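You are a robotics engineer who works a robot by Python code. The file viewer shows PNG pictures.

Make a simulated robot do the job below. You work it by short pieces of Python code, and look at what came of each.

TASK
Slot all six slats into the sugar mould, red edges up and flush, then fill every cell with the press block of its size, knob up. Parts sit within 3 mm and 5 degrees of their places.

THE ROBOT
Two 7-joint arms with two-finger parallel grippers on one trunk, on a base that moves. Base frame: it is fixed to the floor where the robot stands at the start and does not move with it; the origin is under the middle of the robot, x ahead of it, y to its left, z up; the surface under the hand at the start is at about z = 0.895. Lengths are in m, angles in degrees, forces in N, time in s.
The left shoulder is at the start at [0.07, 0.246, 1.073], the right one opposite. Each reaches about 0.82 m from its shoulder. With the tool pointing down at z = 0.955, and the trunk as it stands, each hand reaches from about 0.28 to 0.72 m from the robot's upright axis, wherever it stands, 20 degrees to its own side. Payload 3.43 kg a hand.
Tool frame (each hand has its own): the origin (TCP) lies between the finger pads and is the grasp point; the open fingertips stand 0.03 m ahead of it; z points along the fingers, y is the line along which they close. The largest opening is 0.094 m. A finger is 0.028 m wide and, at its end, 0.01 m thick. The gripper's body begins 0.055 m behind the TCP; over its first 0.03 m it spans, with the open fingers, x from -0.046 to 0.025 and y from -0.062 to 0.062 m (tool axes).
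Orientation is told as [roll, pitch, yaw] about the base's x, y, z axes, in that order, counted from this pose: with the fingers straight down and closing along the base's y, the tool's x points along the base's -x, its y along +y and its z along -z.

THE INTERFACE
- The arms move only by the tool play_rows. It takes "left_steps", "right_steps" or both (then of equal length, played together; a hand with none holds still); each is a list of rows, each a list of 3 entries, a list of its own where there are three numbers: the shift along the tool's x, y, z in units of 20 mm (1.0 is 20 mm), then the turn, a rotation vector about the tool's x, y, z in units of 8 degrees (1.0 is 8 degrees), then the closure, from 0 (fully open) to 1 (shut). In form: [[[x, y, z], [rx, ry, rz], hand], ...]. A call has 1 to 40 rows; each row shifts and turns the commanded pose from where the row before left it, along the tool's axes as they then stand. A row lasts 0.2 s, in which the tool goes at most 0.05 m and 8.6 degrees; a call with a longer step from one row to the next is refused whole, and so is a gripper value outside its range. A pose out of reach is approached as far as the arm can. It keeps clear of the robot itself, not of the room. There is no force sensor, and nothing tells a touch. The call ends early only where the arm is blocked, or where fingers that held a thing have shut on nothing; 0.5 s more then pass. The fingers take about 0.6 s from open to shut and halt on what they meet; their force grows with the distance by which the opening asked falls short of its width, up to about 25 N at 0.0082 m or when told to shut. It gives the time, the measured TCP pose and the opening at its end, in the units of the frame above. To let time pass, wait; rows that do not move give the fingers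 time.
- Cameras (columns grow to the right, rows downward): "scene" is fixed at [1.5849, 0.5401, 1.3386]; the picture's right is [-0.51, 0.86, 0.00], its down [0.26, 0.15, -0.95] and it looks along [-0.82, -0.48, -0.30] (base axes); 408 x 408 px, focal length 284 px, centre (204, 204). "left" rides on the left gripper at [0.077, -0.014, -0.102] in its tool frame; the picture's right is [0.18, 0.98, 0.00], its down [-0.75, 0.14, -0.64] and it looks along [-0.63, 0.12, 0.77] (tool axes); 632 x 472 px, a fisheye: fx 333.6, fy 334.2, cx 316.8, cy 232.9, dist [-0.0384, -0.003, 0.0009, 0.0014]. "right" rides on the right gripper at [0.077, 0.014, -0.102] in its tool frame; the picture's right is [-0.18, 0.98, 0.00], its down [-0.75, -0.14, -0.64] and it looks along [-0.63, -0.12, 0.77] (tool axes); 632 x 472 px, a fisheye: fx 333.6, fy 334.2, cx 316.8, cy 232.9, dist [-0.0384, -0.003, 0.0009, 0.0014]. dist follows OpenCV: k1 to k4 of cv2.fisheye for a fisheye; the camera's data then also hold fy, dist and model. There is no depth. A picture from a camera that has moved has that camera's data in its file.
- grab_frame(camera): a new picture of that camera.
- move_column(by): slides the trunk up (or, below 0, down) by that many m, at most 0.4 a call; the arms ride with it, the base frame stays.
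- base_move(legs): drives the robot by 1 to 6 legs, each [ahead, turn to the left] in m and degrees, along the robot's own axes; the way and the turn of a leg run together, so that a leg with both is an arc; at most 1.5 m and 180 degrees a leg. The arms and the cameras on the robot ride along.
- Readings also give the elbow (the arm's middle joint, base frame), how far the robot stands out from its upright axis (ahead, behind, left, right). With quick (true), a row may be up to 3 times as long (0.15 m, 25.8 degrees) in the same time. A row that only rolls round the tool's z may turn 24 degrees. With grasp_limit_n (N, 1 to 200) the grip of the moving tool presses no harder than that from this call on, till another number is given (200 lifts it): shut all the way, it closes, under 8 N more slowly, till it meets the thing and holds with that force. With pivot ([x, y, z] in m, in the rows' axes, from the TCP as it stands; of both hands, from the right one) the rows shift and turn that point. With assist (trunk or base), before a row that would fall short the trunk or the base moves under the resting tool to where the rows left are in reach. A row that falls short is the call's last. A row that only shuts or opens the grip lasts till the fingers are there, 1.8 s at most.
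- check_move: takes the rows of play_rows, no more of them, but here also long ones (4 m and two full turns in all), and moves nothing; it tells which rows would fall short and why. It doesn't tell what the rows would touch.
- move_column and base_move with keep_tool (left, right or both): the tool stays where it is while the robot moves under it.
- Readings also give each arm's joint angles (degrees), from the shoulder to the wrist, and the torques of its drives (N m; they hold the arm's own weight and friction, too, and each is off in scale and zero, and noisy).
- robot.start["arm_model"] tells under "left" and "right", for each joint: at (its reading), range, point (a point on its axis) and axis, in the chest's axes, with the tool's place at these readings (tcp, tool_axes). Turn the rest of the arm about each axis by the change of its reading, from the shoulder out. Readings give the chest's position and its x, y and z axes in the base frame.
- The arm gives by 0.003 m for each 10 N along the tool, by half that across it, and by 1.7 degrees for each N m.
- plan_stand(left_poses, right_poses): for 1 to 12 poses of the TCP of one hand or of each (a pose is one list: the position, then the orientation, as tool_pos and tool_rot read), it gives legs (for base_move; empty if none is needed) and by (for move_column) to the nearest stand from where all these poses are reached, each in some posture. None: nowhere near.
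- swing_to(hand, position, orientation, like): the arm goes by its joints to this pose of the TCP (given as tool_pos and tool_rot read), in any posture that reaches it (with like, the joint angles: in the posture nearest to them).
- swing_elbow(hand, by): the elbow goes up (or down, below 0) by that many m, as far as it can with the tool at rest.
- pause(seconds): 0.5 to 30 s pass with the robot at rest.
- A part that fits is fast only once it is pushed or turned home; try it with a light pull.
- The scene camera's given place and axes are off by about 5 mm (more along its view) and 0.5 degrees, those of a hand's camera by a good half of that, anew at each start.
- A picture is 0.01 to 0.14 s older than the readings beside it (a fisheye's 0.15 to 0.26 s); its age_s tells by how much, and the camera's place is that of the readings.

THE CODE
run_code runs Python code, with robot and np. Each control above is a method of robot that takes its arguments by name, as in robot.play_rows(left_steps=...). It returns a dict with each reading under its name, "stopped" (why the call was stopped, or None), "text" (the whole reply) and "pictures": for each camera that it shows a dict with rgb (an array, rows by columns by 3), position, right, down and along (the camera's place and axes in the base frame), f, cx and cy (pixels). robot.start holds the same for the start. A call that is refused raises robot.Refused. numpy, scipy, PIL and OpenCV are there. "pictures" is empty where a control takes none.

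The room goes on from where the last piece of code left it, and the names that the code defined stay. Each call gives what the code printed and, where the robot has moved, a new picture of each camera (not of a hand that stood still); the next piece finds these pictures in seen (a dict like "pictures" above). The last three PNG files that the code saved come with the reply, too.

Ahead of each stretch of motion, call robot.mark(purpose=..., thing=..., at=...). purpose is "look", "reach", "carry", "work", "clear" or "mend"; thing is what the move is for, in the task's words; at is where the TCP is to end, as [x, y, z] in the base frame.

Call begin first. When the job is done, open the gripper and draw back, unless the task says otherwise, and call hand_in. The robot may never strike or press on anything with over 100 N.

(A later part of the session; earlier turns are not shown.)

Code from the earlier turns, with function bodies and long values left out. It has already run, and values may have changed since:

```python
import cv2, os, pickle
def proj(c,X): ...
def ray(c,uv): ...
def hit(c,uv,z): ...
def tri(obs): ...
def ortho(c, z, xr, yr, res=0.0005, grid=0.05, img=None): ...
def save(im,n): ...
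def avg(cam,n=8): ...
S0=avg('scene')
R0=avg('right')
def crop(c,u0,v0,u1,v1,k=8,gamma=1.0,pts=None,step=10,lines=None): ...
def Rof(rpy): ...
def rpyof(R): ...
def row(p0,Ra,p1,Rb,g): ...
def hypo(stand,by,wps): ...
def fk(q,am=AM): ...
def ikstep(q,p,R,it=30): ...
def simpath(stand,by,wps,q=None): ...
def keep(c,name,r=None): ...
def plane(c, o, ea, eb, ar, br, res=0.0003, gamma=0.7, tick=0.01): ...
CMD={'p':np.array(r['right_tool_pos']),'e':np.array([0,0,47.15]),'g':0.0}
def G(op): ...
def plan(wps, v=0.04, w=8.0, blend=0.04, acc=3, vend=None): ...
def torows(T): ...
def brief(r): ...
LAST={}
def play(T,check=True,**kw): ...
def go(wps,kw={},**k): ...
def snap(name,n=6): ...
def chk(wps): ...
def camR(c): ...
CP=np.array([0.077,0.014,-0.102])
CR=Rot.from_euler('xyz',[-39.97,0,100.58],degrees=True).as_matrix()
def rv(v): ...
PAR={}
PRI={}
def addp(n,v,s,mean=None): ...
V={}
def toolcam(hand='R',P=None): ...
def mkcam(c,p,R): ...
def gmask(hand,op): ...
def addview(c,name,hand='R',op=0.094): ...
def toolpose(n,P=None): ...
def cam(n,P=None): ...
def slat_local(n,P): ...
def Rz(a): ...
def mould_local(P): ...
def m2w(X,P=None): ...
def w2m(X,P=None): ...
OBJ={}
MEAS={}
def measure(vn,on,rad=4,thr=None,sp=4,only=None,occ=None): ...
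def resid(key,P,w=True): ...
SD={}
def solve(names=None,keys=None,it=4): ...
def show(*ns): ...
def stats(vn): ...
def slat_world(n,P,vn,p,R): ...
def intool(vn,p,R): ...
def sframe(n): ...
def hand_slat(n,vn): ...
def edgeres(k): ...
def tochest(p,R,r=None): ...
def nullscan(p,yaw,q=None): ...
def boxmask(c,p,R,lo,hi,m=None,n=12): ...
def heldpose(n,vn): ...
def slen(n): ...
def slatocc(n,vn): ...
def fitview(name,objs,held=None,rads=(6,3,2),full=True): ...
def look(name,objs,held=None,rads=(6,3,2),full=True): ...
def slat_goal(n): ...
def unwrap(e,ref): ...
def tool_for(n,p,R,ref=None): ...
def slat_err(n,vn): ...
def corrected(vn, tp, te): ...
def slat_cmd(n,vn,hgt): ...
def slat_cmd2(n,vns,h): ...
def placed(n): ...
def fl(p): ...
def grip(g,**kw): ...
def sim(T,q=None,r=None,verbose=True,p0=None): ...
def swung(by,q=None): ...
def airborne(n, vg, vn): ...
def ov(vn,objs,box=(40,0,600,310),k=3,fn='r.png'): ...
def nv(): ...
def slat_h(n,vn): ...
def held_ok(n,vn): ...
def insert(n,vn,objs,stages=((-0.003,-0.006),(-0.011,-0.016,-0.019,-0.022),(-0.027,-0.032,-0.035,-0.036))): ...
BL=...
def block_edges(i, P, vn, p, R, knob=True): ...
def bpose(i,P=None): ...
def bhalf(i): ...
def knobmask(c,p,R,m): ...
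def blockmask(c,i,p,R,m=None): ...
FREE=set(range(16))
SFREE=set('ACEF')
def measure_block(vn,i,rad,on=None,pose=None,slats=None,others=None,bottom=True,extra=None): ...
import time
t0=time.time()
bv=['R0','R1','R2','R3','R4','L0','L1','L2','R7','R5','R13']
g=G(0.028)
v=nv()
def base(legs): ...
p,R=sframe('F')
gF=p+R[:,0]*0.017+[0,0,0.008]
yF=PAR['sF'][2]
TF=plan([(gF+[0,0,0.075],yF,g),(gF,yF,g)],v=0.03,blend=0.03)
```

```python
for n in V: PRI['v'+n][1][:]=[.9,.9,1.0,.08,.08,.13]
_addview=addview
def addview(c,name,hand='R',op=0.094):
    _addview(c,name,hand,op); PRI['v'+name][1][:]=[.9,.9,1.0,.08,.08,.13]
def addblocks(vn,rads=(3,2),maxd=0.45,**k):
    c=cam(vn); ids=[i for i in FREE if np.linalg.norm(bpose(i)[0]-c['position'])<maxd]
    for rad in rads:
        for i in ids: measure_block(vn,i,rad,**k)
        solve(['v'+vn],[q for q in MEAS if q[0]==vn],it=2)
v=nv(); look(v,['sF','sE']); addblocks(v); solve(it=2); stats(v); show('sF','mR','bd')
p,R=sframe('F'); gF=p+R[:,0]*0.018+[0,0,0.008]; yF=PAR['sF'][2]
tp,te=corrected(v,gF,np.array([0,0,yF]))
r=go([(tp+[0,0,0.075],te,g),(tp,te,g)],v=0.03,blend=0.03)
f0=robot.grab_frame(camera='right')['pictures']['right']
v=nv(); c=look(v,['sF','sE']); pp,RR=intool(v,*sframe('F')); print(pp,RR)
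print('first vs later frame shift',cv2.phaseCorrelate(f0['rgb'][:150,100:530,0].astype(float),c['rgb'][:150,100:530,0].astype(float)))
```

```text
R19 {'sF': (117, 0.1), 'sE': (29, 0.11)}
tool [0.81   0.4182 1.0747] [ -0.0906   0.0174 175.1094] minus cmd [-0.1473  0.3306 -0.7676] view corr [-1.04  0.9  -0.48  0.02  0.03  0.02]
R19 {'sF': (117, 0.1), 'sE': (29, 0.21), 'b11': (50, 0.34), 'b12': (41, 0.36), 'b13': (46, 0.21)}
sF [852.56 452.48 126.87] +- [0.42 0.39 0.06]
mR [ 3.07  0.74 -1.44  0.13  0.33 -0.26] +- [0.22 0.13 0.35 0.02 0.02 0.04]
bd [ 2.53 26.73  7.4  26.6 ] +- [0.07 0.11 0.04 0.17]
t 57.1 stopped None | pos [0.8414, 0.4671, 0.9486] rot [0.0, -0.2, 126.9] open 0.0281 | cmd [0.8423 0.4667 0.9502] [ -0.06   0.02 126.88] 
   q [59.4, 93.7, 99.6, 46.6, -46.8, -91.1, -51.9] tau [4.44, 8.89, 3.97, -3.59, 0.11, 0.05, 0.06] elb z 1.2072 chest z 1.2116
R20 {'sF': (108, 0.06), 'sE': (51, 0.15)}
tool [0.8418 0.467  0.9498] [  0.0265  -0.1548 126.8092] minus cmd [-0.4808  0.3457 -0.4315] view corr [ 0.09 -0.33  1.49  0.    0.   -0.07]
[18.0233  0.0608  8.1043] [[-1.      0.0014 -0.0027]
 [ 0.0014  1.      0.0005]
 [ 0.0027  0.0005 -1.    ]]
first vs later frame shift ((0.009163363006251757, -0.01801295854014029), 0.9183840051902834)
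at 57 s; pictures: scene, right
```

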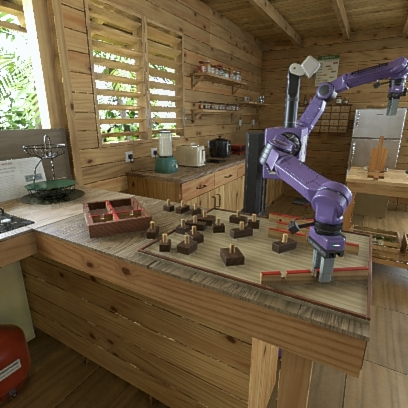

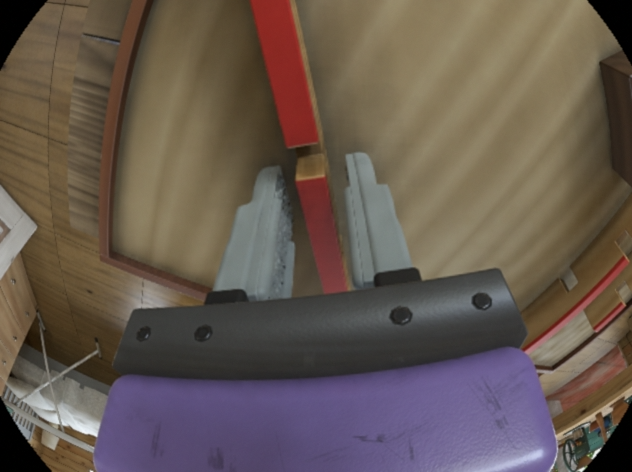

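```python
def take_slat(n,objs):
    r=grip(1.0); assert 0.009<r['right_opening']<0.013
    vg=nv(); look(vg,objs+['s'+n],rads=(4,2),full=False); hand_slat(n,vg); PRI['h'+n][1][4]=0.1
    MEAS.pop((vg,'s'+n)); SFREE.discard(n)
    for rad in (4,2): measure(vg,'h'+n,rad); solve(['h'+n],[(vg,'h'+n)])
    show('h'+n); return vg
vg=take_slat('F',['sE'])
gp,gR=slat_goal('F'); tp,te=tool_for('F',gp+[0,0,0.0345+0.009],gR,57)
robot.mark(purpose='carry',thing='second long slat',at=fl(tp-[0,0,0.0435]))
r=go([(CMD['p']+[0,0,0.07],CMD['e'],1),(CMD['p']+[-0.03,-0.02,0.12],[0,0,120],1)],blend=0.03)
base([[-0.122,-9],[0,-28]])
T=plan([(tp+[0,0,0.07],te,1),(tp,te,1)],v=0.04,blend=0.05); sim(T)
```

```text
t 57.9 stopped None | pos [0.8415, 0.4672, 0.9489] rot [0.0, -0.2, 126.9] open 0.0111 | cmd [0.8423 0.4667 0.9502] [ -0.06   0.02 126.88] 
   q [59.5, 93.6, 99.6, 46.4, -46.8, -91.2, -51.9] tau [5.03, 9.22, 4.3, -4.3, 0.13, 0.04, 0.05] elb z 1.21 chest z 1.2116
R21 {'sE': (50, 0.16), 'sF': (79, 0.05)}
tool [0.8419 0.4668 0.9478] [  0.0146  -0.1475 126.879 ] minus cmd [-0.4106  0.1575 -2.4274] view corr [ 0.05 -0.62 -0.82 -0.   -0.02 -0.02]
in hand [17.8244  0.      6.1112  0.      0.1475  0.    ]
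hF [17.81  0.02  6.14  0.    0.15 -0.  ] +- [0.15 0.07 0.29 0.2  0.1  0.09]
t 59.6 stopped None | pos [0.8123, 0.4493, 1.0693] rot [0.0, 0.0, 120.2] open 0.0111 | cmd [0.8123 0.4467 1.0702] [  0.   0. 120.] 
   q [62.3, 106.9, 114.2, 64.7, -45.7, -111.0, -27.8] tau [2.71, 8.28, 6.36, -2.62, 0.13, -0.13, 0.14] elb z 1.2498 chest z 1.212
t 65.0 stopped None | pos [0.8795, -0.1792, 1.0703] rot [0.1, -0.1, 83.3] open 0.0111 | cmd [ 0.8795 -0.1792  1.0703] [ 0.1 -0.1 83.3] 
   q [62.2, 106.8, 114.4, 64.6, -45.7, -111.2, -27.2] tau [3.19, 7.55, 6.17, -2.75, 0.1, -0.05, 0.05] elb z 1.2495 chest z 1.2122
[0.0809, -0.0217, 60.2] [0.0814, -0.0233, 1.2122]
sim rows 10 q [ 75. 142.  85.  89. -51. -90. -24.] elbow end 1.265 min 1.252 err 0.0001 dq 6 margins [ 95.   4.  33.  54. 113.  53. 145.]
at 65 s; pictures: scene, right, left
```

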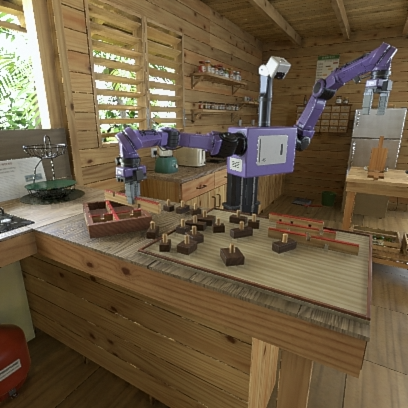

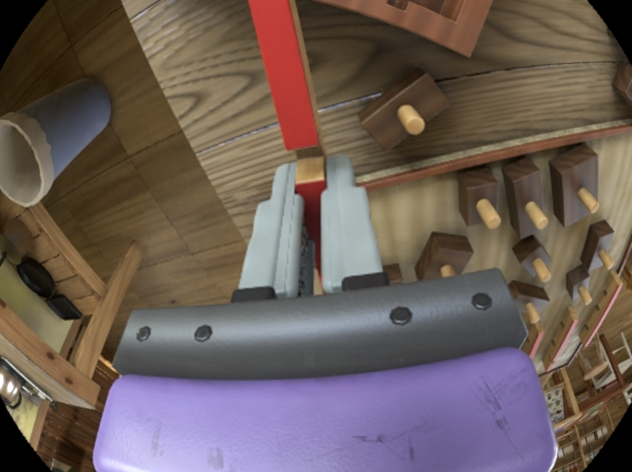

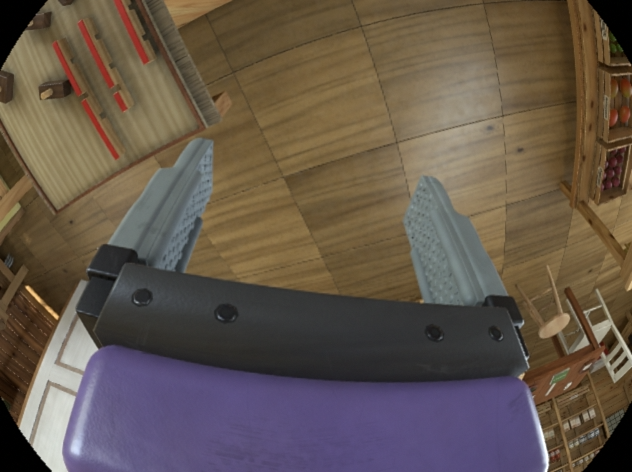

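```python
v=nv(); look(v,['mo'],'F',full=False); addblocks(v,extra=slatocc('F',v)); airborne('F',vg,v); stats(v)
gp,gR=slat_goal('F'); tp,te=corrected(v,*tool_for('F',gp+[0,0,0.0345+0.009],gR,57))
r=go([(tp+[0,0,0.07],te,1),(tp,te,1)],v=0.04,blend=0.05)
v=nv(); look(v,['mo','pD','pB'],'F'); slat_err('F',v); show('hF','pB','pD'); ov(v,['hF','mo','pD','pB'])
```

```text
R22 {'hF': (81, 0.16), 'mo': (63, 0.25)}
tool [ 0.8796 -0.1782  1.0697] [ 0.1138 -0.0605 83.1242] minus cmd [ 0.1109  0.978  -0.5636] view corr [ 0.    1.83 -0.47  0.03 -0.01 -0.07]
('R21', 'hF') {4: 0.18, 5: 0.04, 6: -0.18, 11: -0.18}
('R22', 'hF') {4: -0.22, 5: -0.1, 6: 0.13, 8: -0.26, 11: -0.0}
hF [17.81 -0.03  6.02  0.    0.16 -0.02] +- [0.24 0.1  0.32 0.2  0.1  0.08]
R22 {'hF': (81, 0.07), 'mo': (63, 0.51), 'b3': (51, 0.32), 'b4': (53, 0.23), 'b5': (46, 0.29), 'b6': (42, 0.24), 'b7': (27, 0.16), 'b2': (8, 0.66), 'b8': (13, 0.33)}
t 67.5 stopped None | pos [0.7322, -0.3572, 1.0014] rot [-0.1, -0.2, 56.9] open 0.0111 | cmd [ 0.7332 -0.3564  1.    ] [-0.01 -0.17 56.96] 
   q [74.3, 142.1, 85.2, 89.4, -50.3, -90.3, -24.7] tau [-5.17, 3.01, 6.58, -3.33, 0.03, 0.07, 0.09] elb z 1.2665 chest z 1.2131
R23 {'hF': (81, 0.14), 'mo': (222, 0.3), 'pD': (102, 0.2), 'pB': (61, 0.19)}
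tool [ 0.7321 -0.3578  1.0014] [-0.0184 -0.1811 56.772 ] minus cmd [-1.0362 -1.3091  1.322 ] view corr [ 0.79 -0.23 -0.37  0.06  0.05 -0.07]
  bottom at x=-0.151: along/across/height mm [-153.65   -0.73   11.17]
  bottom at x=+0.000: along/across/height mm [-2.44 -0.65 11.21]
  bottom at x=+0.151: along/across/height mm [148.76  -0.57  11.26]
  rot err [-0.02 -0.02  0.03]
hF [17.83 -0.07  5.92 -0.    0.16  0.02] +- [0.23 0.09 0.3  0.2  0.1  0.07]
pB [-0.32  0.4   0.   -0.05] +- [0.09 0.1  0.05 0.14]
pD [ 0.02 -0.59 -0.01  0.54] +- [0.06 0.09 0.02 0.08]
at 68 s; pictures: scene, right, r.png
```

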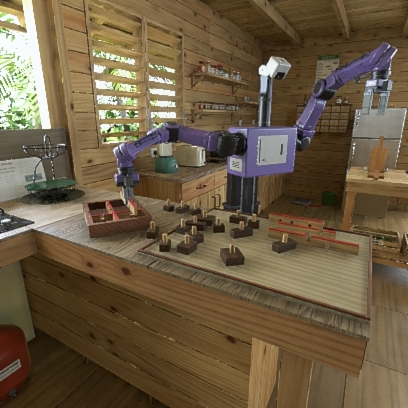

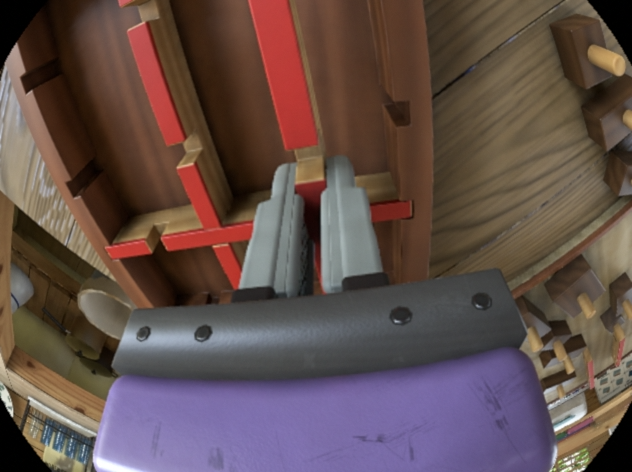

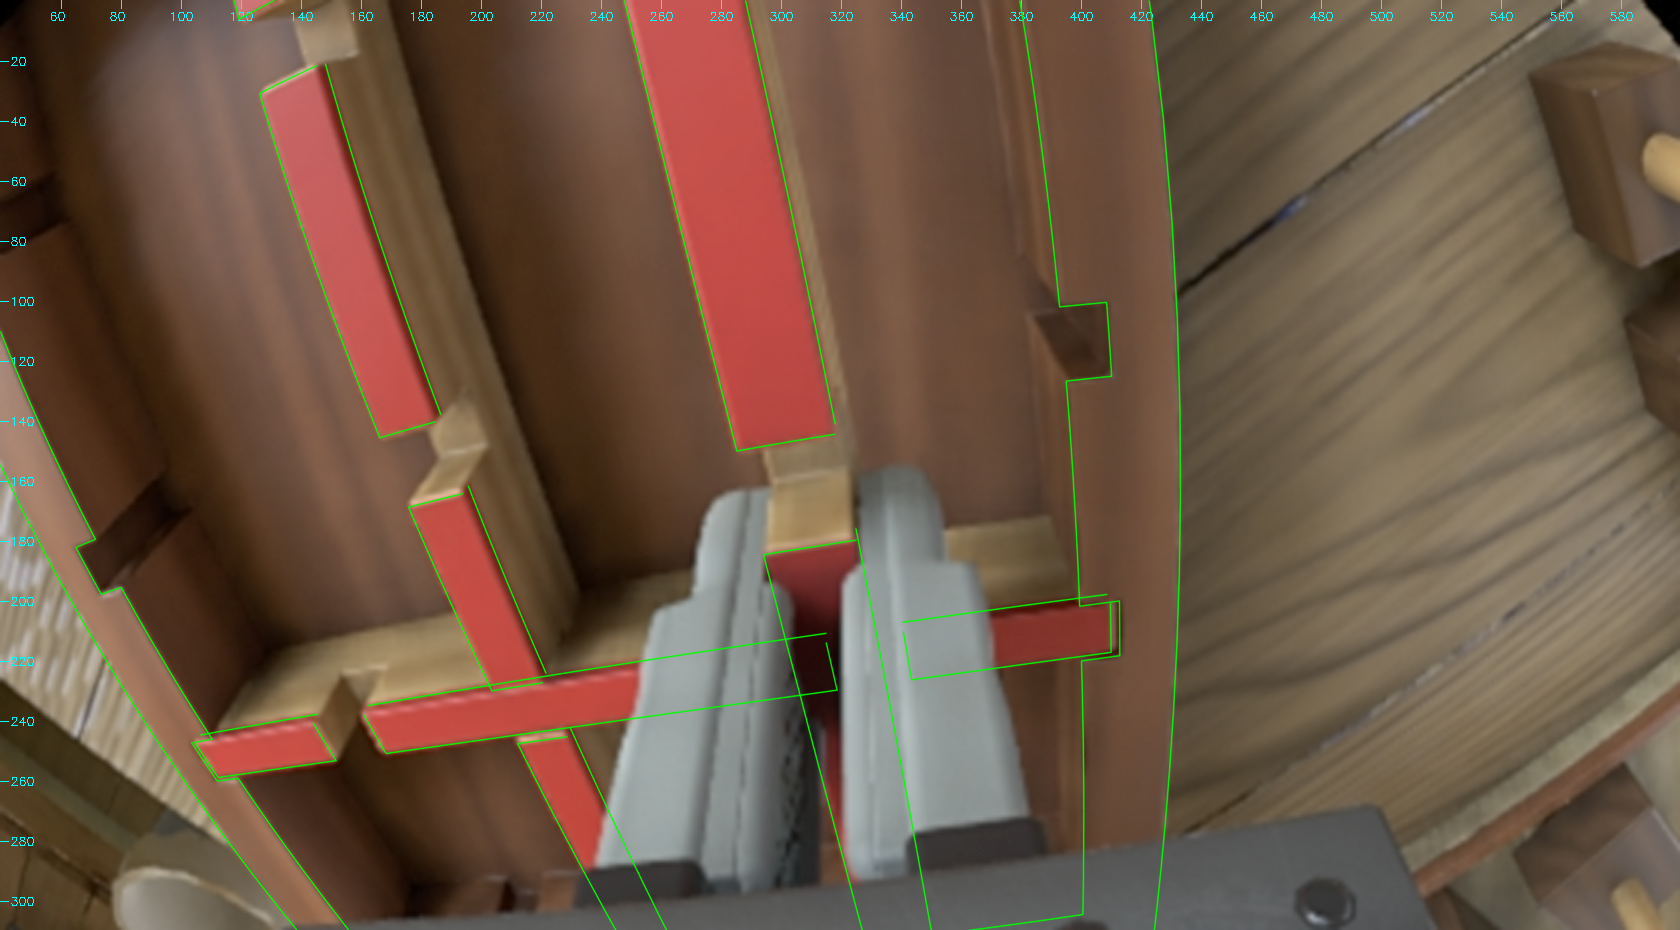

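```python
OLD={}
def resid(key,P,w=True):
    vn,on=key; M=MEAS[key]; Q=P
    if vn in OLD: Q=dict(P); Q['mo']=P['mo']+np.r_[P[OLD[vn]],0]
    E=OBJ[on][0](Q,vn)[M[:,0].astype(int)]
    X=E[:,0]+M[:,1:2]*(E[:,1]-E[:,0]); e=((proj(cam(vn,P),X)-M[:,2:4])*M[:,4:6]).sum(1)
    return e*M[:,6]/0.3 if w else e
def solve(names=None,keys=None,it=4):
    keys=list(MEAS) if keys is None else [k for k in keys if k in MEAS]; names=list(PAR) if names is None else names
    off={}; n=0
    for a in names: off[a]=n; n+=len(PAR[a])
    for _ in range(it):
        H=np.zeros((n,n)); g=np.zeros(n)
        for a in names:
            s=np.arange(off[a],off[a]+len(PAR[a])); H[s,s]+=1/PRI[a][1]**2; g[s]+=(PAR[a]-PRI[a][0])/PRI[a][1]**2
        for k in keys:
            dep=[a for a in OBJ[k[1]][2]+['v'+k[0],'m'+V[k[0]]['hand']]+([OLD[k[0]]] if k[0] in OLD and 'mo' in OBJ[k[1]][2] else []) if a in off]
            if not dep: continue
            e=resid(k,PAR); J=[]; ix=[]
            for a in dep:
                for j in range(len(PAR[a])):
                    PAR[a][j]+=1e-3; J.append((resid(k,PAR)-e)/1e-3); PAR[a][j]-=1e-3; ix.append(off[a]+j)
            J=np.array(J).T; sc=max(1.2,1.5*np.median(np.abs(e))); w=1/(1+(e/sc)**2)
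            H[np.ix_(ix,ix)]+=J.T@(J*w[:,None]); g[ix]+=J.T@(w*e)
        d=-np.linalg.solve(H,g)
        for a in names: PAR[a]+=d[off[a]:off[a]+len(PAR[a])]
    C=np.sqrt(np.diag(np.linalg.inv(H)))
    for a in names: SD[a]=C[off[a]:off[a]+len(PAR[a])]
def epoch(views=None):
    n='me%d'%len(set(OLD.values())); addp(n,[0,0,0],[2,2,.6])
    for vn in (views or list(V)):
        if vn not in OLD: OLD[vn]=n
epoch(['L0','L1','L2','L3']+['R%d'%i for i in range(9)]); epoch(['R%d'%i for i in range(9,15)])
solve(it=3); show('me0','me1','mo','mR','pB','pD','hF'); stats('R22'); stats('R23'); slat_err('F',v)
def align(n,v,objs,hs=(0.007,0.0045,0.003)):
    play(np.array([slat_cmd(n,v,h) for h in hs]))
    v=nv(); look(v,objs,n,rads=(4,2,2),full=False); slat_err(n,v); return v
v=align('F',v,['mo','pD','pB'])
```

```text
me0 [ 0.21 -0.88 -0.04] +- [0.33 0.26 0.08]
me1 [ 0.01 -0.28  0.  ] +- [0.34 0.34 0.07]
mo [ 773.58 -403.05   56.72  949.54] +- [0.32 0.3  0.07 0.38]
mR [ 2.96  0.79 -1.29  0.12  0.33 -0.23] +- [0.2  0.11 0.31 0.02 0.02 0.04]
pB [-0.31  0.4  -0.   -0.04] +- [0.09 0.1  0.05 0.14]
pD [ 0.01 -0.6  -0.02  0.56] +- [0.06 0.09 0.02 0.08]
hF [17.76 -0.07  5.92 -0.    0.16  0.03] +- [0.23 0.09 0.3  0.2  0.1  0.07]
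R22 {'hF': (81, 0.1), 'mo': (63, 0.24), 'b3': (51, 0.28), 'b4': (53, 0.2), 'b5': (46, 0.24), 'b6': (42, 0.2), 'b7': (27, 0.17), 'b2': (8, 0.74), 'b8': (13, 0.33)}
R23 {'hF': (81, 0.14), 'mo': (222, 0.3), 'pD': (102, 0.2), 'pB': (61, 0.19)}
  bottom at x=-0.151: along/across/height mm [-153.71   -0.71   11.23]
  bottom at x=+0.000: along/across/height mm [-2.46 -0.63 11.29]
  bottom at x=+0.151: along/across/height mm [148.79  -0.55  11.34]
  rot err [-0.01 -0.02  0.03]
t 68.5 stopped None | pos [0.7338, -0.3528, 0.9928] rot [0.0, -0.3, 56.9] open 0.0111 | cmd [ 0.734  -0.354   0.9918] [-0.   -0.15 56.93] 
   q [74.8, 141.6, 84.1, 89.7, -51.3, -88.9, -24.6] tau [-5.11, 3.91, 6.27, -3.78, 0.0, -0.04, 0.12] elb z 1.2617 chest z 1.2131
R24 {'hF': (81, 0.12), 'mo': (222, 0.28), 'pD': (95, 0.2), 'pB': (66, 0.14)}
tool [ 0.7335 -0.3528  0.9924] [-0.019  -0.2461 56.8291] minus cmd [-0.5577  1.2819  0.6525] view corr [ 0.3   0.66  0.42 -0.04  0.01 -0.02]
  bottom at x=-0.151: along/across/height mm [-148.92    0.5     2.23]
  bottom at x=+0.000: along/across/height mm [2.32 0.66 2.42]
  bottom at x=+0.151: along/across/height mm [153.57   0.83   2.62]
  rot err [-0.01 -0.07  0.06]
at 68 s; pictures: scene, right
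```

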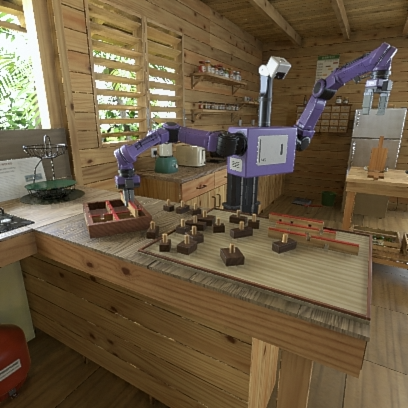

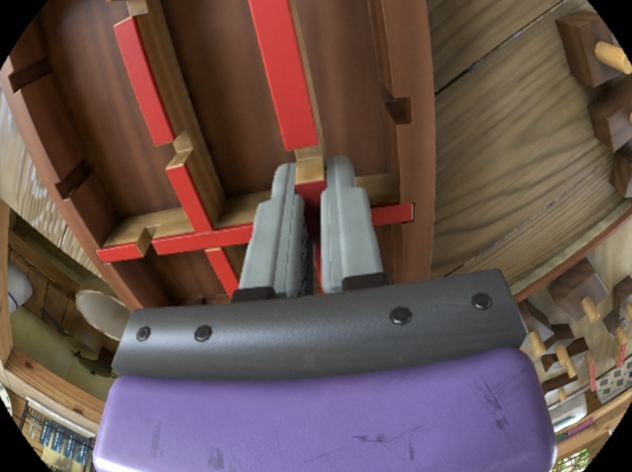

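```python
tt=0.85*slat_cmd('F','R24',0.002)+0.15*slat_cmd('F','R23',0.002); c0=np.r_[CMD['p'],CMD['e'],1]
play(np.array([c0+(tt-c0)*f for f in (.5,1)]))
v=nv(); look(v,['mo','pD','pB'],'F',rads=(4,2,2),full=False); slat_err('F',v)
```

```text
t 69.2 stopped None | pos [0.7321, -0.3561, 0.9916] rot [-0.1, -0.3, 56.8] open 0.0111 | cmd [ 0.7335 -0.356   0.9912] [ 0.01 -0.09 56.87] 
   q [74.8, 141.7, 83.9, 89.6, -51.3, -88.8, -24.8] tau [-5.67, 3.57, 6.73, -3.77, 0.08, -0.08, 0.03] elb z 1.263 chest z 1.2131
R25 {'hF': (81, 0.1), 'mo': (222, 0.3), 'pD': (81, 0.17), 'pB': (64, 0.16)}
tool [ 0.7328 -0.3541  0.9908] [-0.0918 -0.3292 56.8097] minus cmd [-0.6686  1.8594 -0.4023] view corr [ 0.65  2.05 -0.43  0.07  0.01  0.07]
  bottom at x=-0.151: along/across/height mm [-150.39    0.35    0.44]
  bottom at x=+0.000: along/across/height mm [0.86 0.43 0.85]
  bottom at x=+0.151: along/across/height mm [152.1    0.52   1.25]
  rot err [-0.08 -0.15  0.03]
at 69 s; pictures: scene
```

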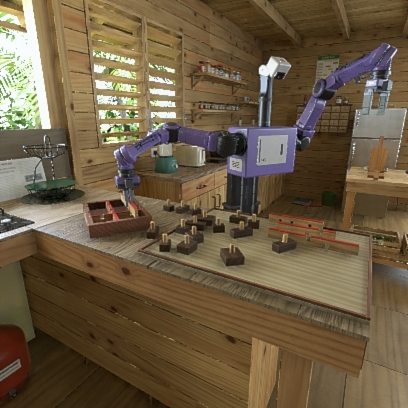

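```python
v2=nv(); c=look(v2,['mo','pD','pB'],'F',rads=(4,2,2),full=False); slat_err('F',v2); print(c['position'],V[v]['c']['position'],c['age_s'])
for n in ('R23','R24','R25',v2):
    c=V[n]['c']; tR=camR(c)@CR.T; print(n,'cam-derived',c['position']-tR@CP,'read',c['tp'],'vis',toolpose(n)[0],'cmd',c['cp'])
```

```text
R26 {'hF': (82, 0.1), 'mo': (222, 0.29), 'pD': (86, 0.19), 'pB': (64, 0.15)}
tool [ 0.7328 -0.3541  0.9908] [-0.1    -0.3333 56.8053] minus cmd [-0.6795  1.8679 -0.4201] view corr [ 0.63  2.06 -0.44  0.07 -0.    0.06]
  bottom at x=-0.151: along/across/height mm [-150.4     0.4     0.46]
  bottom at x=+0.000: along/across/height mm [0.84 0.44 0.85]
  bottom at x=+0.151: along/across/height mm [152.09   0.48   1.25]
  rot err [-0.08 -0.15  0.01]
[ 0.6777 -0.4131  1.0925] [ 0.6777 -0.4131  1.0925] 0.175
R23 cam-derived [ 0.7305 -0.3579  1.0021] read [ 0.7322 -0.3572  1.0014] vis [ 0.732  -0.3575  1.0013] cmd [ 0.7332 -0.3564  1.    ]
R24 cam-derived [ 0.7326 -0.354   0.9912] read [ 0.7338 -0.3528  0.9928] vis [ 0.7335 -0.3528  0.9924] cmd [ 0.734  -0.354   0.9918]
R25 cam-derived [ 0.7322 -0.3562  0.9909] read [ 0.7321 -0.3561  0.9916] vis [ 0.7328 -0.3541  0.9908] cmd [ 0.7335 -0.356   0.9912]
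R26 cam-derived [ 0.7322 -0.3562  0.9909] read [ 0.7321 -0.3561  0.9916] vis [ 0.7328 -0.3541  0.9908] cmd [ 0.7335 -0.356   0.9912]
at 69 s; pictures: none, as the robot has not moved
```

```python
ok=insert('F',v2,['mo','pD','pB'],stages=((0.0008,-0.0005,-0.0025,-0.005),(-0.010,-0.015,-0.019,-0.022),(-0.027,-0.032,-0.035,-0.036))); print(ok)
```

```text
t 70.5 stopped None | pos [0.7334, -0.3555, 0.9854] rot [0.3, 0.1, 56.8] open 0.0111 | cmd [ 0.7335 -0.3569  0.9853] [ 0.09  0.06 56.86] 
   q [74.9, 141.0, 83.1, 88.9, -51.6, -88.4, -25.0] tau [-5.11, 3.25, 6.86, -3.52, 0.0, 0.03, 0.1] elb z 1.2628 chest z 1.2131
R27 {'hF': (82, 0.07), 'mo': (217, 0.27), 'pD': (81, 0.15), 'pB': (50, 0.15)}
tool [ 0.7332 -0.3557  0.9857] [ 0.2699  0.1764 56.776 ] minus cmd [-0.3242  1.1466  0.4244] view corr [ 0.45  0.29  0.71 -0.01  0.02  0.01]
R27 [[-0.66, -0.43, -3.07], [-0.67, -0.56, -5.0]]
t 71.7 stopped None | pos [0.7323, -0.3548, 0.9695] rot [0.0, -0.4, 56.7] open 0.0111 | cmd [ 0.7333 -0.3565  0.9679] [-0.06 -0.12 56.88] 
   q [76.4, 140.5, 80.5, 88.8, -53.6, -85.6, -26.0] tau [-5.04, 2.65, 6.68, -3.5, -0.01, 0.05, 0.08] elb z 1.2561 chest z 1.2131
R28 {'hF': (82, 0.14), 'mo': (207, 0.27), 'pD': (118, 0.12), 'pB': (45, 0.19)}
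tool [ 0.7333 -0.355   0.969 ] [ 0.0691 -0.2881 56.7448] minus cmd [-0.0227  1.5045  1.0899] view corr [ 0.93  0.27 -0.04 -0.    0.12  0.05]
R28 [[0.35, -0.16, -21.24], [0.35, -0.51, -20.71]]
t 72.9 stopped None | pos [0.732, -0.3542, 0.9575] rot [-0.3, -0.1, 56.9] open 0.0111 | cmd [ 0.7329 -0.3563  0.9532] [-0.18 -0.16 56.92] 
   q [78.3, 139.9, 78.7, 88.4, -55.6, -84.6, -26.0] tau [-5.84, 1.15, 4.14, -2.29, 0.03, -0.03, 0.16] elb z 1.2457 chest z 1.2117
R29 {'hF': (82, 0.2), 'mo': (200, 0.33), 'pD': (122, 0.15), 'pB': (45, 0.22)}
tool [ 0.7332 -0.3549  0.9562] [-0.1562 -0.07   56.7576] minus cmd [0.2363 1.3862 3.0476] view corr [ 1.2  -0.38 -0.19  0.05  0.13 -0.07]
R29 [[0.23, -0.26, -33.44], [0.23, -0.57, -34.04]]
True
at 73 s; pictures: scene, right
```

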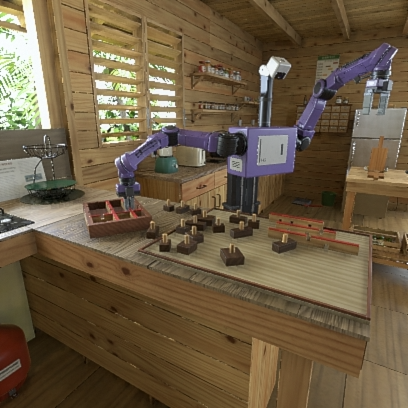

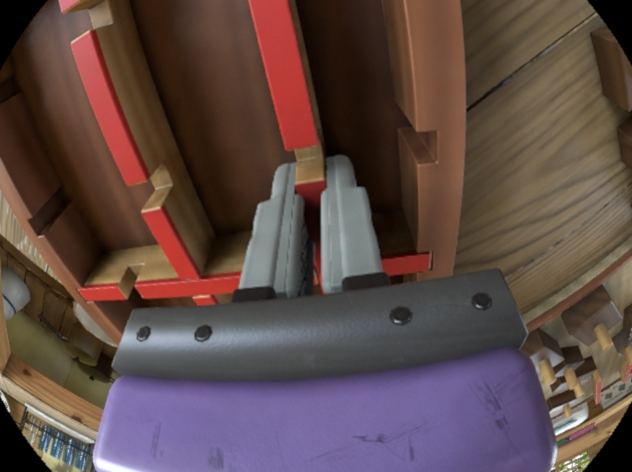

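```python
def to_slat(n,s,yaw,via):
    p,R=sframe(n); gq=p+R[:,0]*s+[0,0,0.008]
    return gq,plan([(CMD['p']+[0,0,0.11],[0,0,CMD['e'][2]],g),(via,(CMD['e'][2]+yaw)/2,g),(gq+[0,0,0.11],yaw,g),(gq,yaw,g)],blend=[0.05,0.2,0.05],w=8.5,v=0.045)
def with_cmd(t,f):
    old=dict(CMD); CMD.update(p=t[:3].copy(),e=t[3:6].copy(),g=t[6])
    try: return f()
    finally: CMD.update(old)
def carry_plan(tp,te,via):
    T=plan([(CMD['p']+[0,0,0.11],CMD['e'],1),(via,(CMD['e'][2]+te[2])/2,1),(tp+[0,0,0.065],te,1),(tp+[0,0,0.006],te,1)],blend=[0.04,0.2,0.05],v=0.045,w=8.5)
    return np.vstack([T,[np.r_[tp+[0,0,0.002],te,1],np.r_[tp,te,1]]])
gq,T=to_slat('C',0.014,PAR['sC'][2]+180,[0.76,0.05,1.08]); q=sim(T)
T2=with_cmd(T[-1],lambda:carry_plan(m2w([-0.09,0.014,0.05]),np.array([0,0,-33.3]),[0.78,0.03,1.07])); sim(T2,q,p0=T[-1])
print(robot.check_move(right_steps=torows(np.vstack([T[1::2],T2[1::2]])))['text'])
```

```text
sim rows 24 q [  48.   35.  136.   91.  -74. -135.   57.] elbow end 1.060 min 1.060 err 0.0001 dq 11 margins [ 92.   4.   0.  37.  90.  18. 101.]
sim rows 27 q [ 69. 141.  77.  70. -40. -86.  42.] elbow end 1.279 min 1.064 err 0.0001 dq 10 margins [101.   2.   4.  39.  92.  18.  94.]
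every row is in reach
at 73 s; pictures: scene
```

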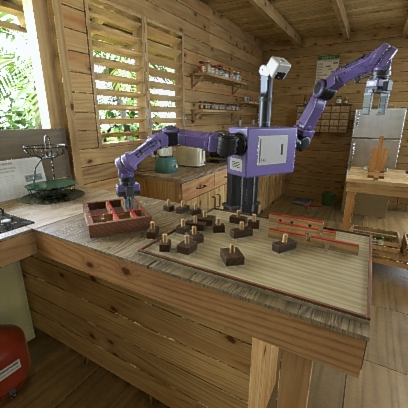

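```python
for via in ([0.76,0.05,1.08],[0.84,0.05,1.06],[0.70,0.0,1.06]):
  gq,T=to_slat('C',0.014,PAR['sC'][2]+180,via)
  T2=with_cmd(T[-1],lambda:carry_plan(m2w([-0.09,0.014,0.05]),np.array([0,0,-33.3]),via))
  for by in (0,0.05,0.1):
    q=swung(by); print(via,by,np.round(q)); q=sim(T,q); sim(T2,q,p0=T[-1])
gq,T=to_slat('C',0.014,PAR['sC'][2]+180,[0.76,0.05,1.08]); q0=sim(T)
for by in (0.1,0.2,0.3,0.34,0.36):
    q=swung(by,q0); print(by,np.round(q)); sim(T2,q,p0=T[-1])
```

```text
[0.76, 0.05, 1.08] 0 [ 78. 140.  79.  88. -56. -85. -26.]
sim rows 24 q [  48.   35.  136.   91.  -74. -135.   57.] elbow end 1.060 min 1.060 err 0.0001 dq 11 margins [ 92.   4.   0.  37.  90.  18. 101.]
sim rows 27 q [ 73. 141.  79.  70. -43. -89.  44.] elbow end 1.268 min 1.064 err 0.0001 dq 10 margins [97.  1.  6. 36. 92. 18. 92.]
[0.76, 0.05, 1.08] 0.05 [ 60. 137.  78.  88. -45. -70. -35.]
sim rows 24 q [  48.   34.  136.   91.  -74. -136.   57.] elbow end 1.060 min 1.060 err 0.0001 dq 17 margins [ 88.   3.   0.  37.  90.  18. 101.]
sim rows 27 q [ 72. 141.  79.  70. -43. -89.  44.] elbow end 1.269 min 1.064 err 0.0001 dq 10 margins [98.  1.  6. 36. 92. 18. 92.]
[0.76, 0.05, 1.08] 0.1 [ 40. 134.  79.  88. -28. -57. -49.]
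sim rows 24 q [ -4. 147. 147. 139.  -3. -15. -61.] elbow end 1.444 min 1.347 err 0.2678 dq 8 margins [ 61.   0.   0.   4. 137.  93. 111.]
sim rows 27 q [ 51. 137.  71.  70. -21. -73.  29.] elbow end 1.325 min 1.325 err 0.2668 dq 10 margins [ 62.   0.   0.   4. 139.  84. 114.]
[0.84, 0.05, 1.06] 0 [ 78. 140.  79.  88. -56. -85. -26.]
sim rows 24 q [  55.   40.  125.   91.  -72. -125.   54.] elbow end 1.090 min 1.090 err 0.0001 dq 9 margins [ 92.   4.  12.  45.  92.  26. 107.]
sim rows 28 q [ 74. 141.  79.  70. -44. -90.  45.] elbow end 1.264 min 1.094 err 0.0001 dq 9 margins [ 96.   3.  17.  45.  93.  26. 102.]
[0.84, 0.05, 1.06] 0.05 [ 60. 137.  78.  88. -45. -70. -35.]
sim rows 24 q [  50.   36.  133.   91.  -73. -132.   56.] elbow end 1.070 min 1.070 err 0.0001 dq 13 margins [ 89.   4.   0.  45.  91.  21. 104.]
sim rows 28 q [ 68. 141.  77.  70. -39. -85.  41.] elbow end 1.282 min 1.074 err 0.0001 dq 10 margins [102.   3.   7.  45.  92.  21.  98.]
[0.84, 0.05, 1.06] 0.1 [ 40. 134.  79.  88. -28. -57. -49.]
sim rows 24 q [ -4. 147. 147. 139.  -3. -15. -61.] elbow end 1.444 min 1.348 err 0.2678 dq 20 margins [ 47.   0.   0.   4. 137.  90. 111.]
sim rows 28 q [ 23. 129.  64.  70.  14. -65.   7.] elbow end 1.354 min 1.354 err 0.2668 dq 8 margins [ 46.   0.   0.   4. 147.  93. 114.]
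[0.7, 0.0, 1.06] 0 [ 78. 140.  79.  88. -56. -85. -26.]
sim rows 23 q [  47.   34.  137.   91.  -74. -136.   58.] elbow end 1.058 min 1.058 err 0.0001 dq 13 margins [ 92.   3.   1.  24.  90.  18. 100.]
sim rows 26 q [  96.  143.   89.   70.  -59. -110.   56.] elbow end 1.190 min 1.062 err 0.0001 dq 14 margins [74.  0.  5. 23. 92. 18. 90.]
[0.7, 0.0, 1.06] 0.05 [ 60. 137.  78.  88. -45. -70. -35.]
sim rows 23 q [  47.   34.  138.   91.  -74. -137.   58.] elbow end 1.056 min 1.056 err 0.0001 dq 19 margins [88.  2.  0. 24. 90. 17. 99.]
sim rows 26 q [  96.  143.   89.   70.  -59. -110.   56.] elbow end 1.190 min 1.059 err 0.0001 dq 15 margins [74.  0.  3. 23. 91. 17. 90.]
[0.7, 0.0, 1.06] 0.1 [ 40. 134.  79.  88. -28. -57. -49.]
sim rows 23 q [  47.   34.  138.   91.  -74. -137.   58.] elbow end 1.056 min 1.056 err 0.0002 dq 26 margins [78.  0.  0. 24. 90. 17. 99.]
sim rows 26 q [  96.  143.   89.   70.  -59. -110.   56.] elbow end 1.190 min 1.059 err 0.0001 dq 15 margins [74.  0.  3. 23. 91. 17. 90.]
sim rows 24 q [  48.   35.  136.   91.  -74. -135.   57.] elbow end 1.060 min 1.060 err 0.0001 dq 11 margins [ 92.   4.   0.  37.  90.  18. 101.]
0.1 [  76.   46.   97.   91.  -66. -105.   48.]
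sim rows 26 q [ 102.  143.   91.   70.  -63. -116.   58.] elbow end 1.168 min 1.165 err 0.0001 dq 10 margins [68.  1. 49. 23. 99. 41. 95.]
0.2 [107.  40.  56.  91. -54. -79.  36.]
sim rows 26 q [ 144.  137.  109.   70.  -84. -161.   72.] elbow end 1.060 min 1.060 err 0.0001 dq 13 margins [25.  4. 38. 23. 80.  0. 71.]
0.3 [127.  15.  19.  91. -21. -52.   9.]
sim rows 26 q [ 170.   60. -115.   70.   56.  -71.  -11.] elbow end 1.332 min 1.332 err 0.0001 dq 11 margins [  0.  37.  31.  23. 108.  87. 148.]
0.34 [131.  -3.   3.  91.  12. -46. -15.]
sim rows 26 q [ 170.   60. -115.   70.   56.  -71.  -11.] elbow end 1.332 min 1.332 err 0.0001 dq 10 margins [  0.  20.  31.  23. 108.  87. 158.]
0.36 [131.  -3.   3.  91.  12. -46. -15.]
sim rows 26 q [ 170.   60. -115.   70.   56.  -71.  -11.] elbow end 1.332 min 1.332 err 0.0001 dq 10 margins [  0.  20.  31.  23. 108.  87. 158.]
at 73 s; pictures: none, as the robot has not moved
```

```python
def release_slat(n,thing):
    placed(n); robot.mark(purpose='clear',thing=thing,at=fl(CMD['p']))
    play(np.array([np.r_[CMD['p']+[0,0,0.0015],CMD['e'],G(0.024)]]*3),check=False)
release_slat('F','second long slat')
v=nv(); look(v,['mo','pD','pB','pF'],rads=(3,2)); show('pF')
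p,R=sframe('C'); gq=p+R[:,0]*0.014+[0,0,0.008]; yq=PAR['sC'][2]+180
robot.mark(purpose='reach',thing='second short slat',at=fl(gq))
T=plan([(CMD['p']+[0,0,0.10],[0,0,CMD['e'][2]],G(0.024)),([0.84,0.05,1.06],75,g),(gq+[0,0,0.08],yq,g)],blend=[0.05,0.2],w=8.5,v=0.045); sim(T)
play(T)
r=robot.swing_elbow(hand='right',by=0.28); LAST['r']=r; brief(r)
T=plan([(gq,yq,g)],v=0.03); q=sim(T)
T2=with_cmd(T[-1],lambda:carry_plan(m2w([-0.09,0.014,0.05]),np.array([0,0,-33.3]),[0.78,0.03,1.07])); sim(T2,q,p0=T[-1])
print(robot.check_move(right_steps=torows(np.vstack([T,T2])))['text'])
```

```text
t 73.8 stopped None | pos [0.7317, -0.3543, 0.9548] rot [-0.4, -0.1, 56.8] open 0.0241 | cmd [ 0.7329 -0.3563  0.9547] [-0.18 -0.16 56.92] 
   q [78.3, 140.1, 78.6, 88.7, -55.9, -84.3, -26.0] tau [-5.8, 2.23, 6.84, -3.15, 0.1, 0.0, 0.08] elb z 1.2493 chest z 1.2115
R30 {'mo': (136, 0.31), 'pD': (115, 0.14), 'pB': (43, 0.16), 'pF': (104, 0.09)}
tool [ 0.7324 -0.3554  0.9541] [-0.2899 -0.0657 56.7715] minus cmd [-0.4835  0.9525 -0.5781] view corr [ 1.2  -1.14 -1.12  0.04  0.11 -0.  ]
pF [ 0.72 -0.21  0.08  0.01] +- [0.13 0.09 0.06 0.21]
sim rows 22 q [  68.   42.  120.   93.  -57. -133.   63.] elbow end 1.140 min 1.140 err 0.0001 dq 7 margins [ 92.   5.  14.  45. 107.  31. 109.]
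t 78.7 stopped None | pos [0.5376, 0.3466, 1.0293] rot [0.1, 0.1, 90.9] open 0.0274 | cmd [0.5367 0.3442 1.0296] [ 0.    0.   90.99] 
   q [72.9, 43.2, 113.8, 91.7, -56.5, -127.8, 59.5] tau [15.31, 1.13, 7.16, 0.47, 0.05, 0.08, 0.05] elb z 1.1588 chest z 1.2122
t 81.4 stopped None | pos [0.5375, 0.3466, 1.0294] rot [0.1, 0.0, 90.9] open 0.0274 | cmd [0.5367 0.3442 1.0296] [ 0.    0.   90.99] 
   q [139.4, 8.3, 12.2, 91.9, -2.5, -59.0, 1.0] tau [15.75, -1.35, 0.8, -7.9, 0.07, -0.06, 0.13] elb z 1.4109 chest z 1.2117
sim rows 5 q [130.   7.  11.  91.  -7. -48.  -1.] elbow end 1.373 min 1.373 err 0.0002 dq 4 margins [ 31.  30. 135.  52. 157. 106. 171.]
sim rows 27 q [ 170.   60. -115.   71.   56.  -71.  -11.] elbow end 1.336 min 1.336 err 0.0002 dq 9 margins [  0.  30.  32.  39. 108.  88. 161.]
every row is in reach
at 81 s; pictures: scene, right
```

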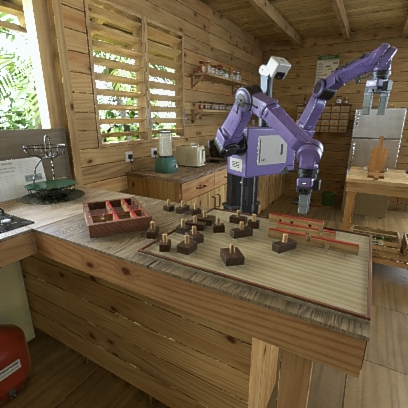

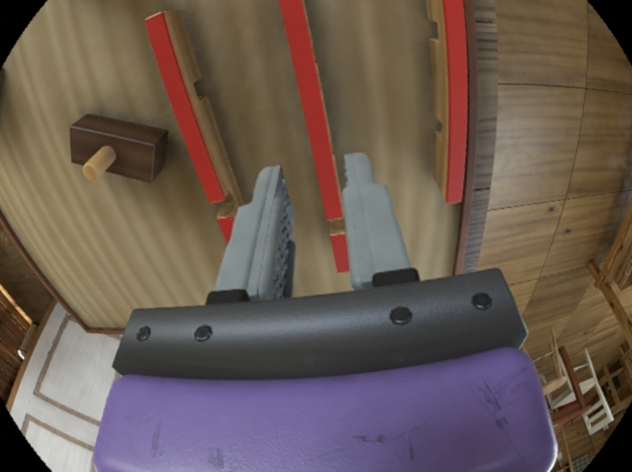

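```python
epoch()
v=nv(); look(v,['sA','sC','sE'],full=False); addblocks(v)
tp,te=corrected(v,gq,np.array([0,0,yq]))
go([(tp,te,g)],v=0.03)
v=nv(); look(v,['sA','sC','sE'],full=False); pp,RR=intool(v,*sframe('C')); print(pp,RR)
assert abs(pp[1])<2.5
vg=take_slat('C',['sA','sE'])
OFF=np.array([-0.0002,0.0012,0])
gp,gR=slat_goal('C'); tp,te=tool_for('C',gp+[0,0,0.0345+0.007],gR,-33)
robot.mark(purpose='carry',thing='second short slat',at=fl(tp-[0,0,0.0415]))
T=carry_plan(tp-OFF,te,[0.78,0.03,1.07]); sim(T); play(T)
v=nv(); look(v,['mo','pD','pB','pF'],'C'); airborne('C',vg,v); slat_err('C',v); show('pB','pD','pF'); ov(v,['hC','mo','pD','pB','pF'])
```

```text
R31 {'sA': (100, 0.06), 'sC': (128, 0.09), 'sE': (100, 0.05)}
tool [0.5376 0.346  1.0291] [ 0.1668  0.0046 91.0268] minus cmd [ 0.873   1.7726 -0.452 ] view corr [-0.5   0.47  0.18  0.01  0.01  0.09]
t 83.0 stopped None | pos [0.5359, 0.3427, 0.9501] rot [-0.2, 0.0, 90.9] open 0.0274 | cmd [0.5359 0.3424 0.95  ] [-0.15 -0.01 90.97] 
   q [129.8, 6.5, 10.7, 91.4, -7.0, -47.4, -1.5] tau [15.61, -0.39, 0.32, -7.21, -0.02, 0.05, 0.06] elb z 1.3753 chest z 1.2117
R32 {'sA': (128, 0.06), 'sC': (132, 0.09), 'sE': (120, 0.09)}
tool [0.537  0.3439 0.9499] [-0.2347  0.0572 91.0158] minus cmd [ 1.1162  1.4379 -0.126 ] view corr [ 0.49  1.49  0.05 -0.04 -0.07  0.07]
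[-14.3206   0.2893   8.2908] [[ 1.      0.0004  0.001 ]
 [ 0.0005 -1.     -0.0041]
 [ 0.001   0.0041 -1.    ]]
t 83.5 stopped None | pos [0.5361, 0.3427, 0.9497] rot [-0.2, 0.0, 90.9] open 0.0112 | cmd [0.5359 0.3424 0.95  ] [-0.15 -0.01 90.97] 
   q [129.8, 6.5, 10.7, 91.4, -7.0, -47.3, -1.5] tau [16.3, -1.19, 0.66, -7.06, 0.02, 0.09, 0.08] elb z 1.3763 chest z 1.2117
R33 {'sA': (129, 0.19), 'sE': (128, 0.26), 'sC': (64, 0.63)}
tool [0.5367 0.3435 0.9485] [-0.752   0.0563 90.9246] minus cmd [ 0.8578  1.0288 -1.4812] view corr [ 0.07  1.11 -0.96 -0.04 -0.6  -0.02]
in hand [-14.7236   0.       6.9358   0.      -0.0567   0.    ]
hC [-14.72  -0.06   6.74  -0.    -0.04  -0.05] +- [0.5  0.1  0.34 0.2  0.1  0.08]
sim rows 27 q [ 170.   60. -115.   71.   56.  -71.  -11.] elbow end 1.334 min 1.334 err 0.0002 dq 9 margins [  0.  30.  31.  38. 108.  88. 161.]
t 89.3 stopped None | pos [0.7125, -0.47, 1.0004] rot [-0.2, -0.3, -33.3] open 0.0111 | cmd [ 0.712  -0.4714  0.9978] [ -0.     0.04 -33.33] 
   q [148.8, 63.6, -109.7, 71.0, 76.6, -78.6, -15.8] tau [-2.43, -16.11, -7.14, -6.21, 0.0, 0.06, 0.09] elb z 1.3035 chest z 1.2112
R34 {'hC': (55, 0.3), 'mo': (202, 0.48), 'pD': (111, 0.16), 'pB': (110, 0.18), 'pF': (179, 0.21)}
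tool [ 0.7123 -0.4703  0.9997] [ -0.2313  -0.4458 -33.3867] minus cmd [0.2983 1.0423 1.9662] view corr [-0.1  -0.36 -0.   -0.16 -0.09 -0.01]
('R33', 'hC') {4: -0.04, 6: 0.01}
('R34', 'hC') {4: -0.23, 6: -0.39}
hC [-14.72  -0.01   6.49  -0.02  -0.02  -0.07] +- [0.5  0.11 0.36 0.2  0.1  0.09]
  bottom at x=-0.109: along/across/height mm [-109.78    0.48   10.42]
  bottom at x=+0.000: along/across/height mm [-0.66  0.33  9.53]
  bottom at x=+0.109: along/across/height mm [108.46   0.18   8.65]
  rot err [ 0.21  0.47 -0.08]
pB [-0.2   0.46 -0.03  0.28] +- [0.06 0.07 0.03 0.08]
pD [ 0.17 -0.51 -0.03  0.4 ] +- [0.04 0.08 0.02 0.05]
pF [ 0.61 -0.21 -0.02  0.09] +- [0.06 0.07 0.03 0.11]
at 89 s; pictures: scene, right, r.png
```

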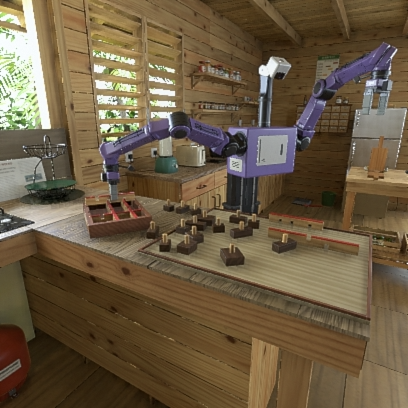

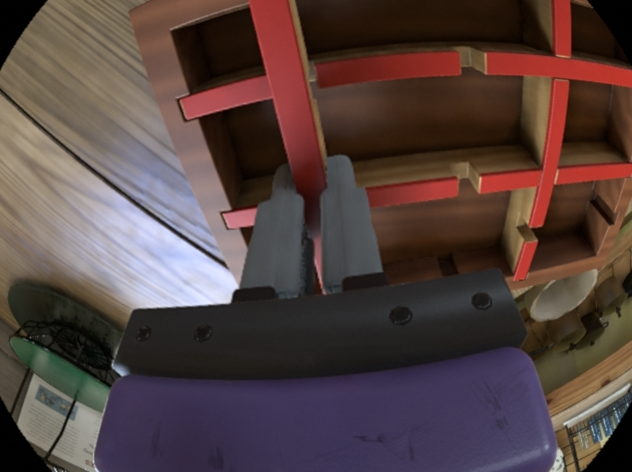

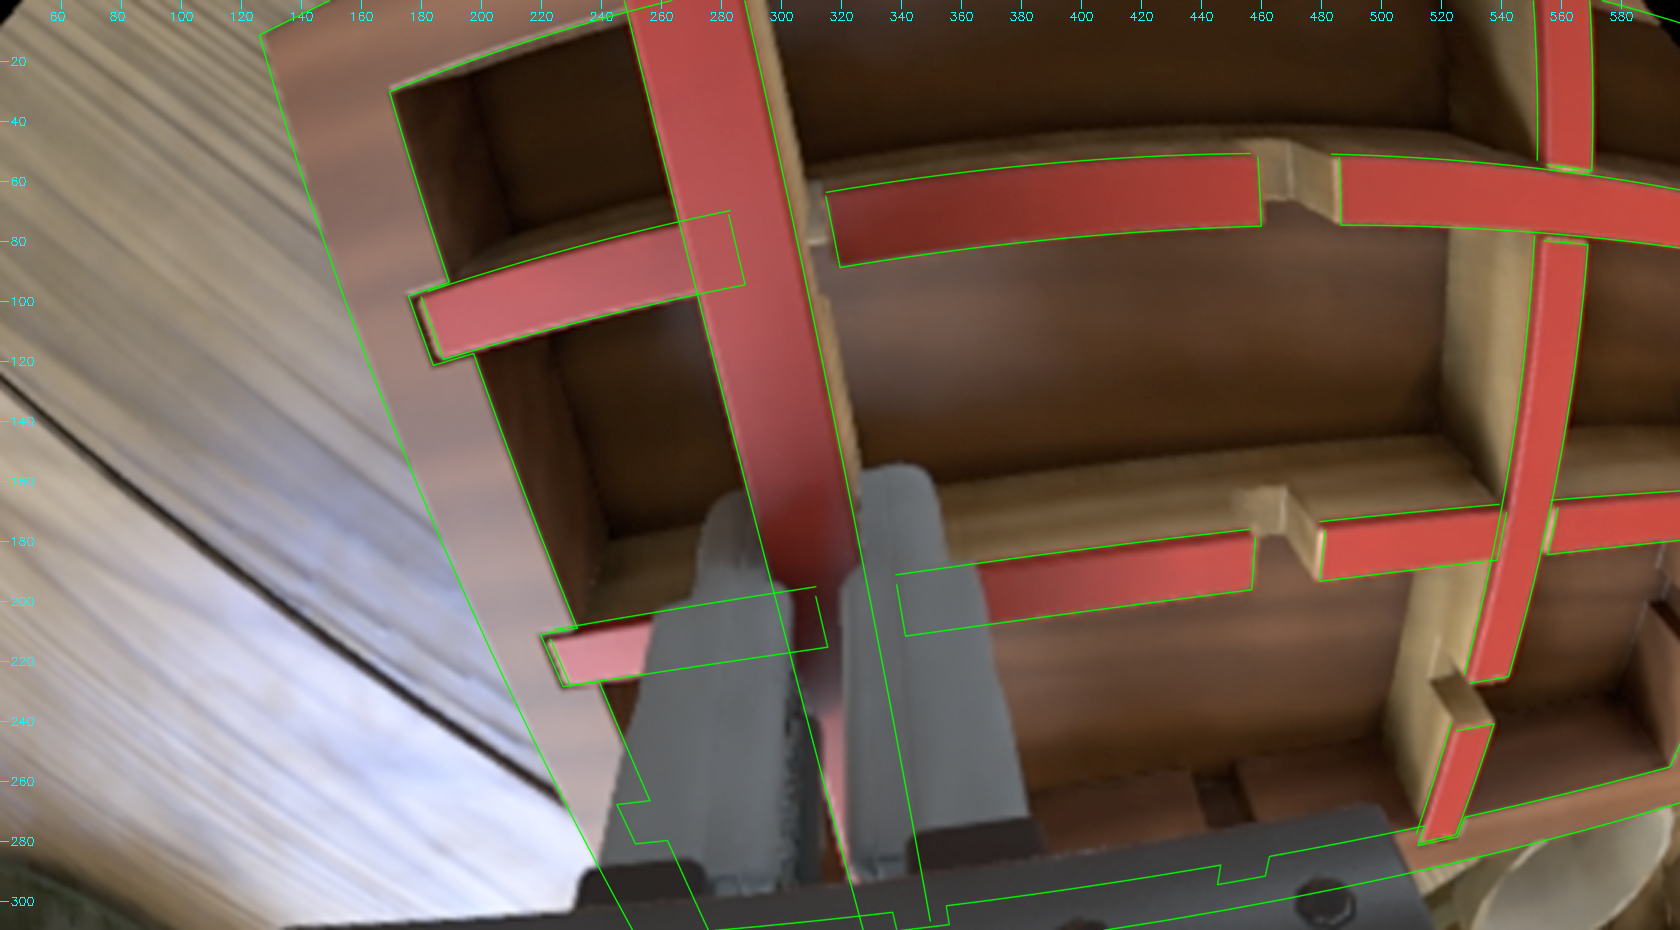

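```python
pp,RR=intool(vg,*sframe('C')); print(pp); PRI['hC'][0][0]=pp[0]; PRI['hC'][0][2]=pp[2]; solve(['hC'],[k for k in MEAS if k[1]=='hC'])
def slat_goal(n):
    if n in 'DEF': p,R=m2w([0,PAR['gv'][dict(E=0,D=1,F=2)[n]]/1000,0]),Rz(PAR['mo'][2])
    else: p,R=m2w([PAR['gu'][dict(C=0,A=1,B=2)[n]]/1000,0,0]),Rz(PAR['mo'][2]+90)
    o=[np.zeros(2)]
    for m in ('ABC' if n in 'DEF' else 'DEF'):
        if 'p'+m in PAR:
            d=PAR['p'+m]; o.append(d[:2] if m in 'DEF' else np.array([-d[1],d[0]]))
    o=np.array(o); o=(o.min(0)+o.max(0))/2
    return p+Rz(PAR['mo'][2])@np.r_[o,0]/1000,R
def take_slat(n,objs):
    r=grip(1.0); assert 0.009<r['right_opening']<0.013
    vg=nv(); look(vg,objs,rads=(5,3,2),full=False); addblocks(vg); hand_slat(n,vg); PRI['h'+n][1][4]=0.1
    SFREE.discard(n)
    for rad in (4,2): measure(vg,'h'+n,rad); solve(['h'+n],[(vg,'h'+n)])
    show('h'+n); return vg
slat_err('C',v); v0=v
v=align('C',v,['mo','pD','pB','pF'])
```

```text
[-15.0307   0.8391   7.186 ]
  bottom at x=-0.109: along/across/height mm [-109.84    0.78   10.21]
  bottom at x=+0.000: along/across/height mm [-0.71  0.65  9.33]
  bottom at x=+0.109: along/across/height mm [108.41   0.52   8.45]
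  rot err [ 0.21  0.46 -0.07]
t 90.5 stopped None | pos [0.7116, -0.4692, 0.9915] rot [0.0, 0.2, -33.2] open 0.0111 | cmd [ 0.7119 -0.4708  0.9916] [  0.2    0.51 -33.27] 
   q [148.9, 64.4, -109.2, 70.6, 76.3, -78.3, -15.7] tau [-2.14, -16.89, -7.14, -6.24, -0.02, 0.1, 0.04] elb z 1.3016 chest z 1.2112
R35 {'hC': (56, 0.24), 'mo': (204, 0.48), 'pD': (109, 0.15), 'pB': (107, 0.19), 'pF': (173, 0.26)}
tool [ 0.712  -0.4698  0.9912] [ -0.0322   0.0489 -33.4162] minus cmd [ 0.0454  0.9395 -0.4121] view corr [-0.36 -0.51 -0.28 -0.15 -0.1  -0.08]
  bottom at x=-0.109: along/across/height mm [-108.93    0.4     0.78]
  bottom at x=+0.000: along/across/height mm [0.19 0.21 0.89]
  bottom at x=+0.109: along/across/height mm [109.32   0.02   1.  ]
  rot err [-0.01 -0.06 -0.1 ]
at 90 s; pictures: scene, right
```

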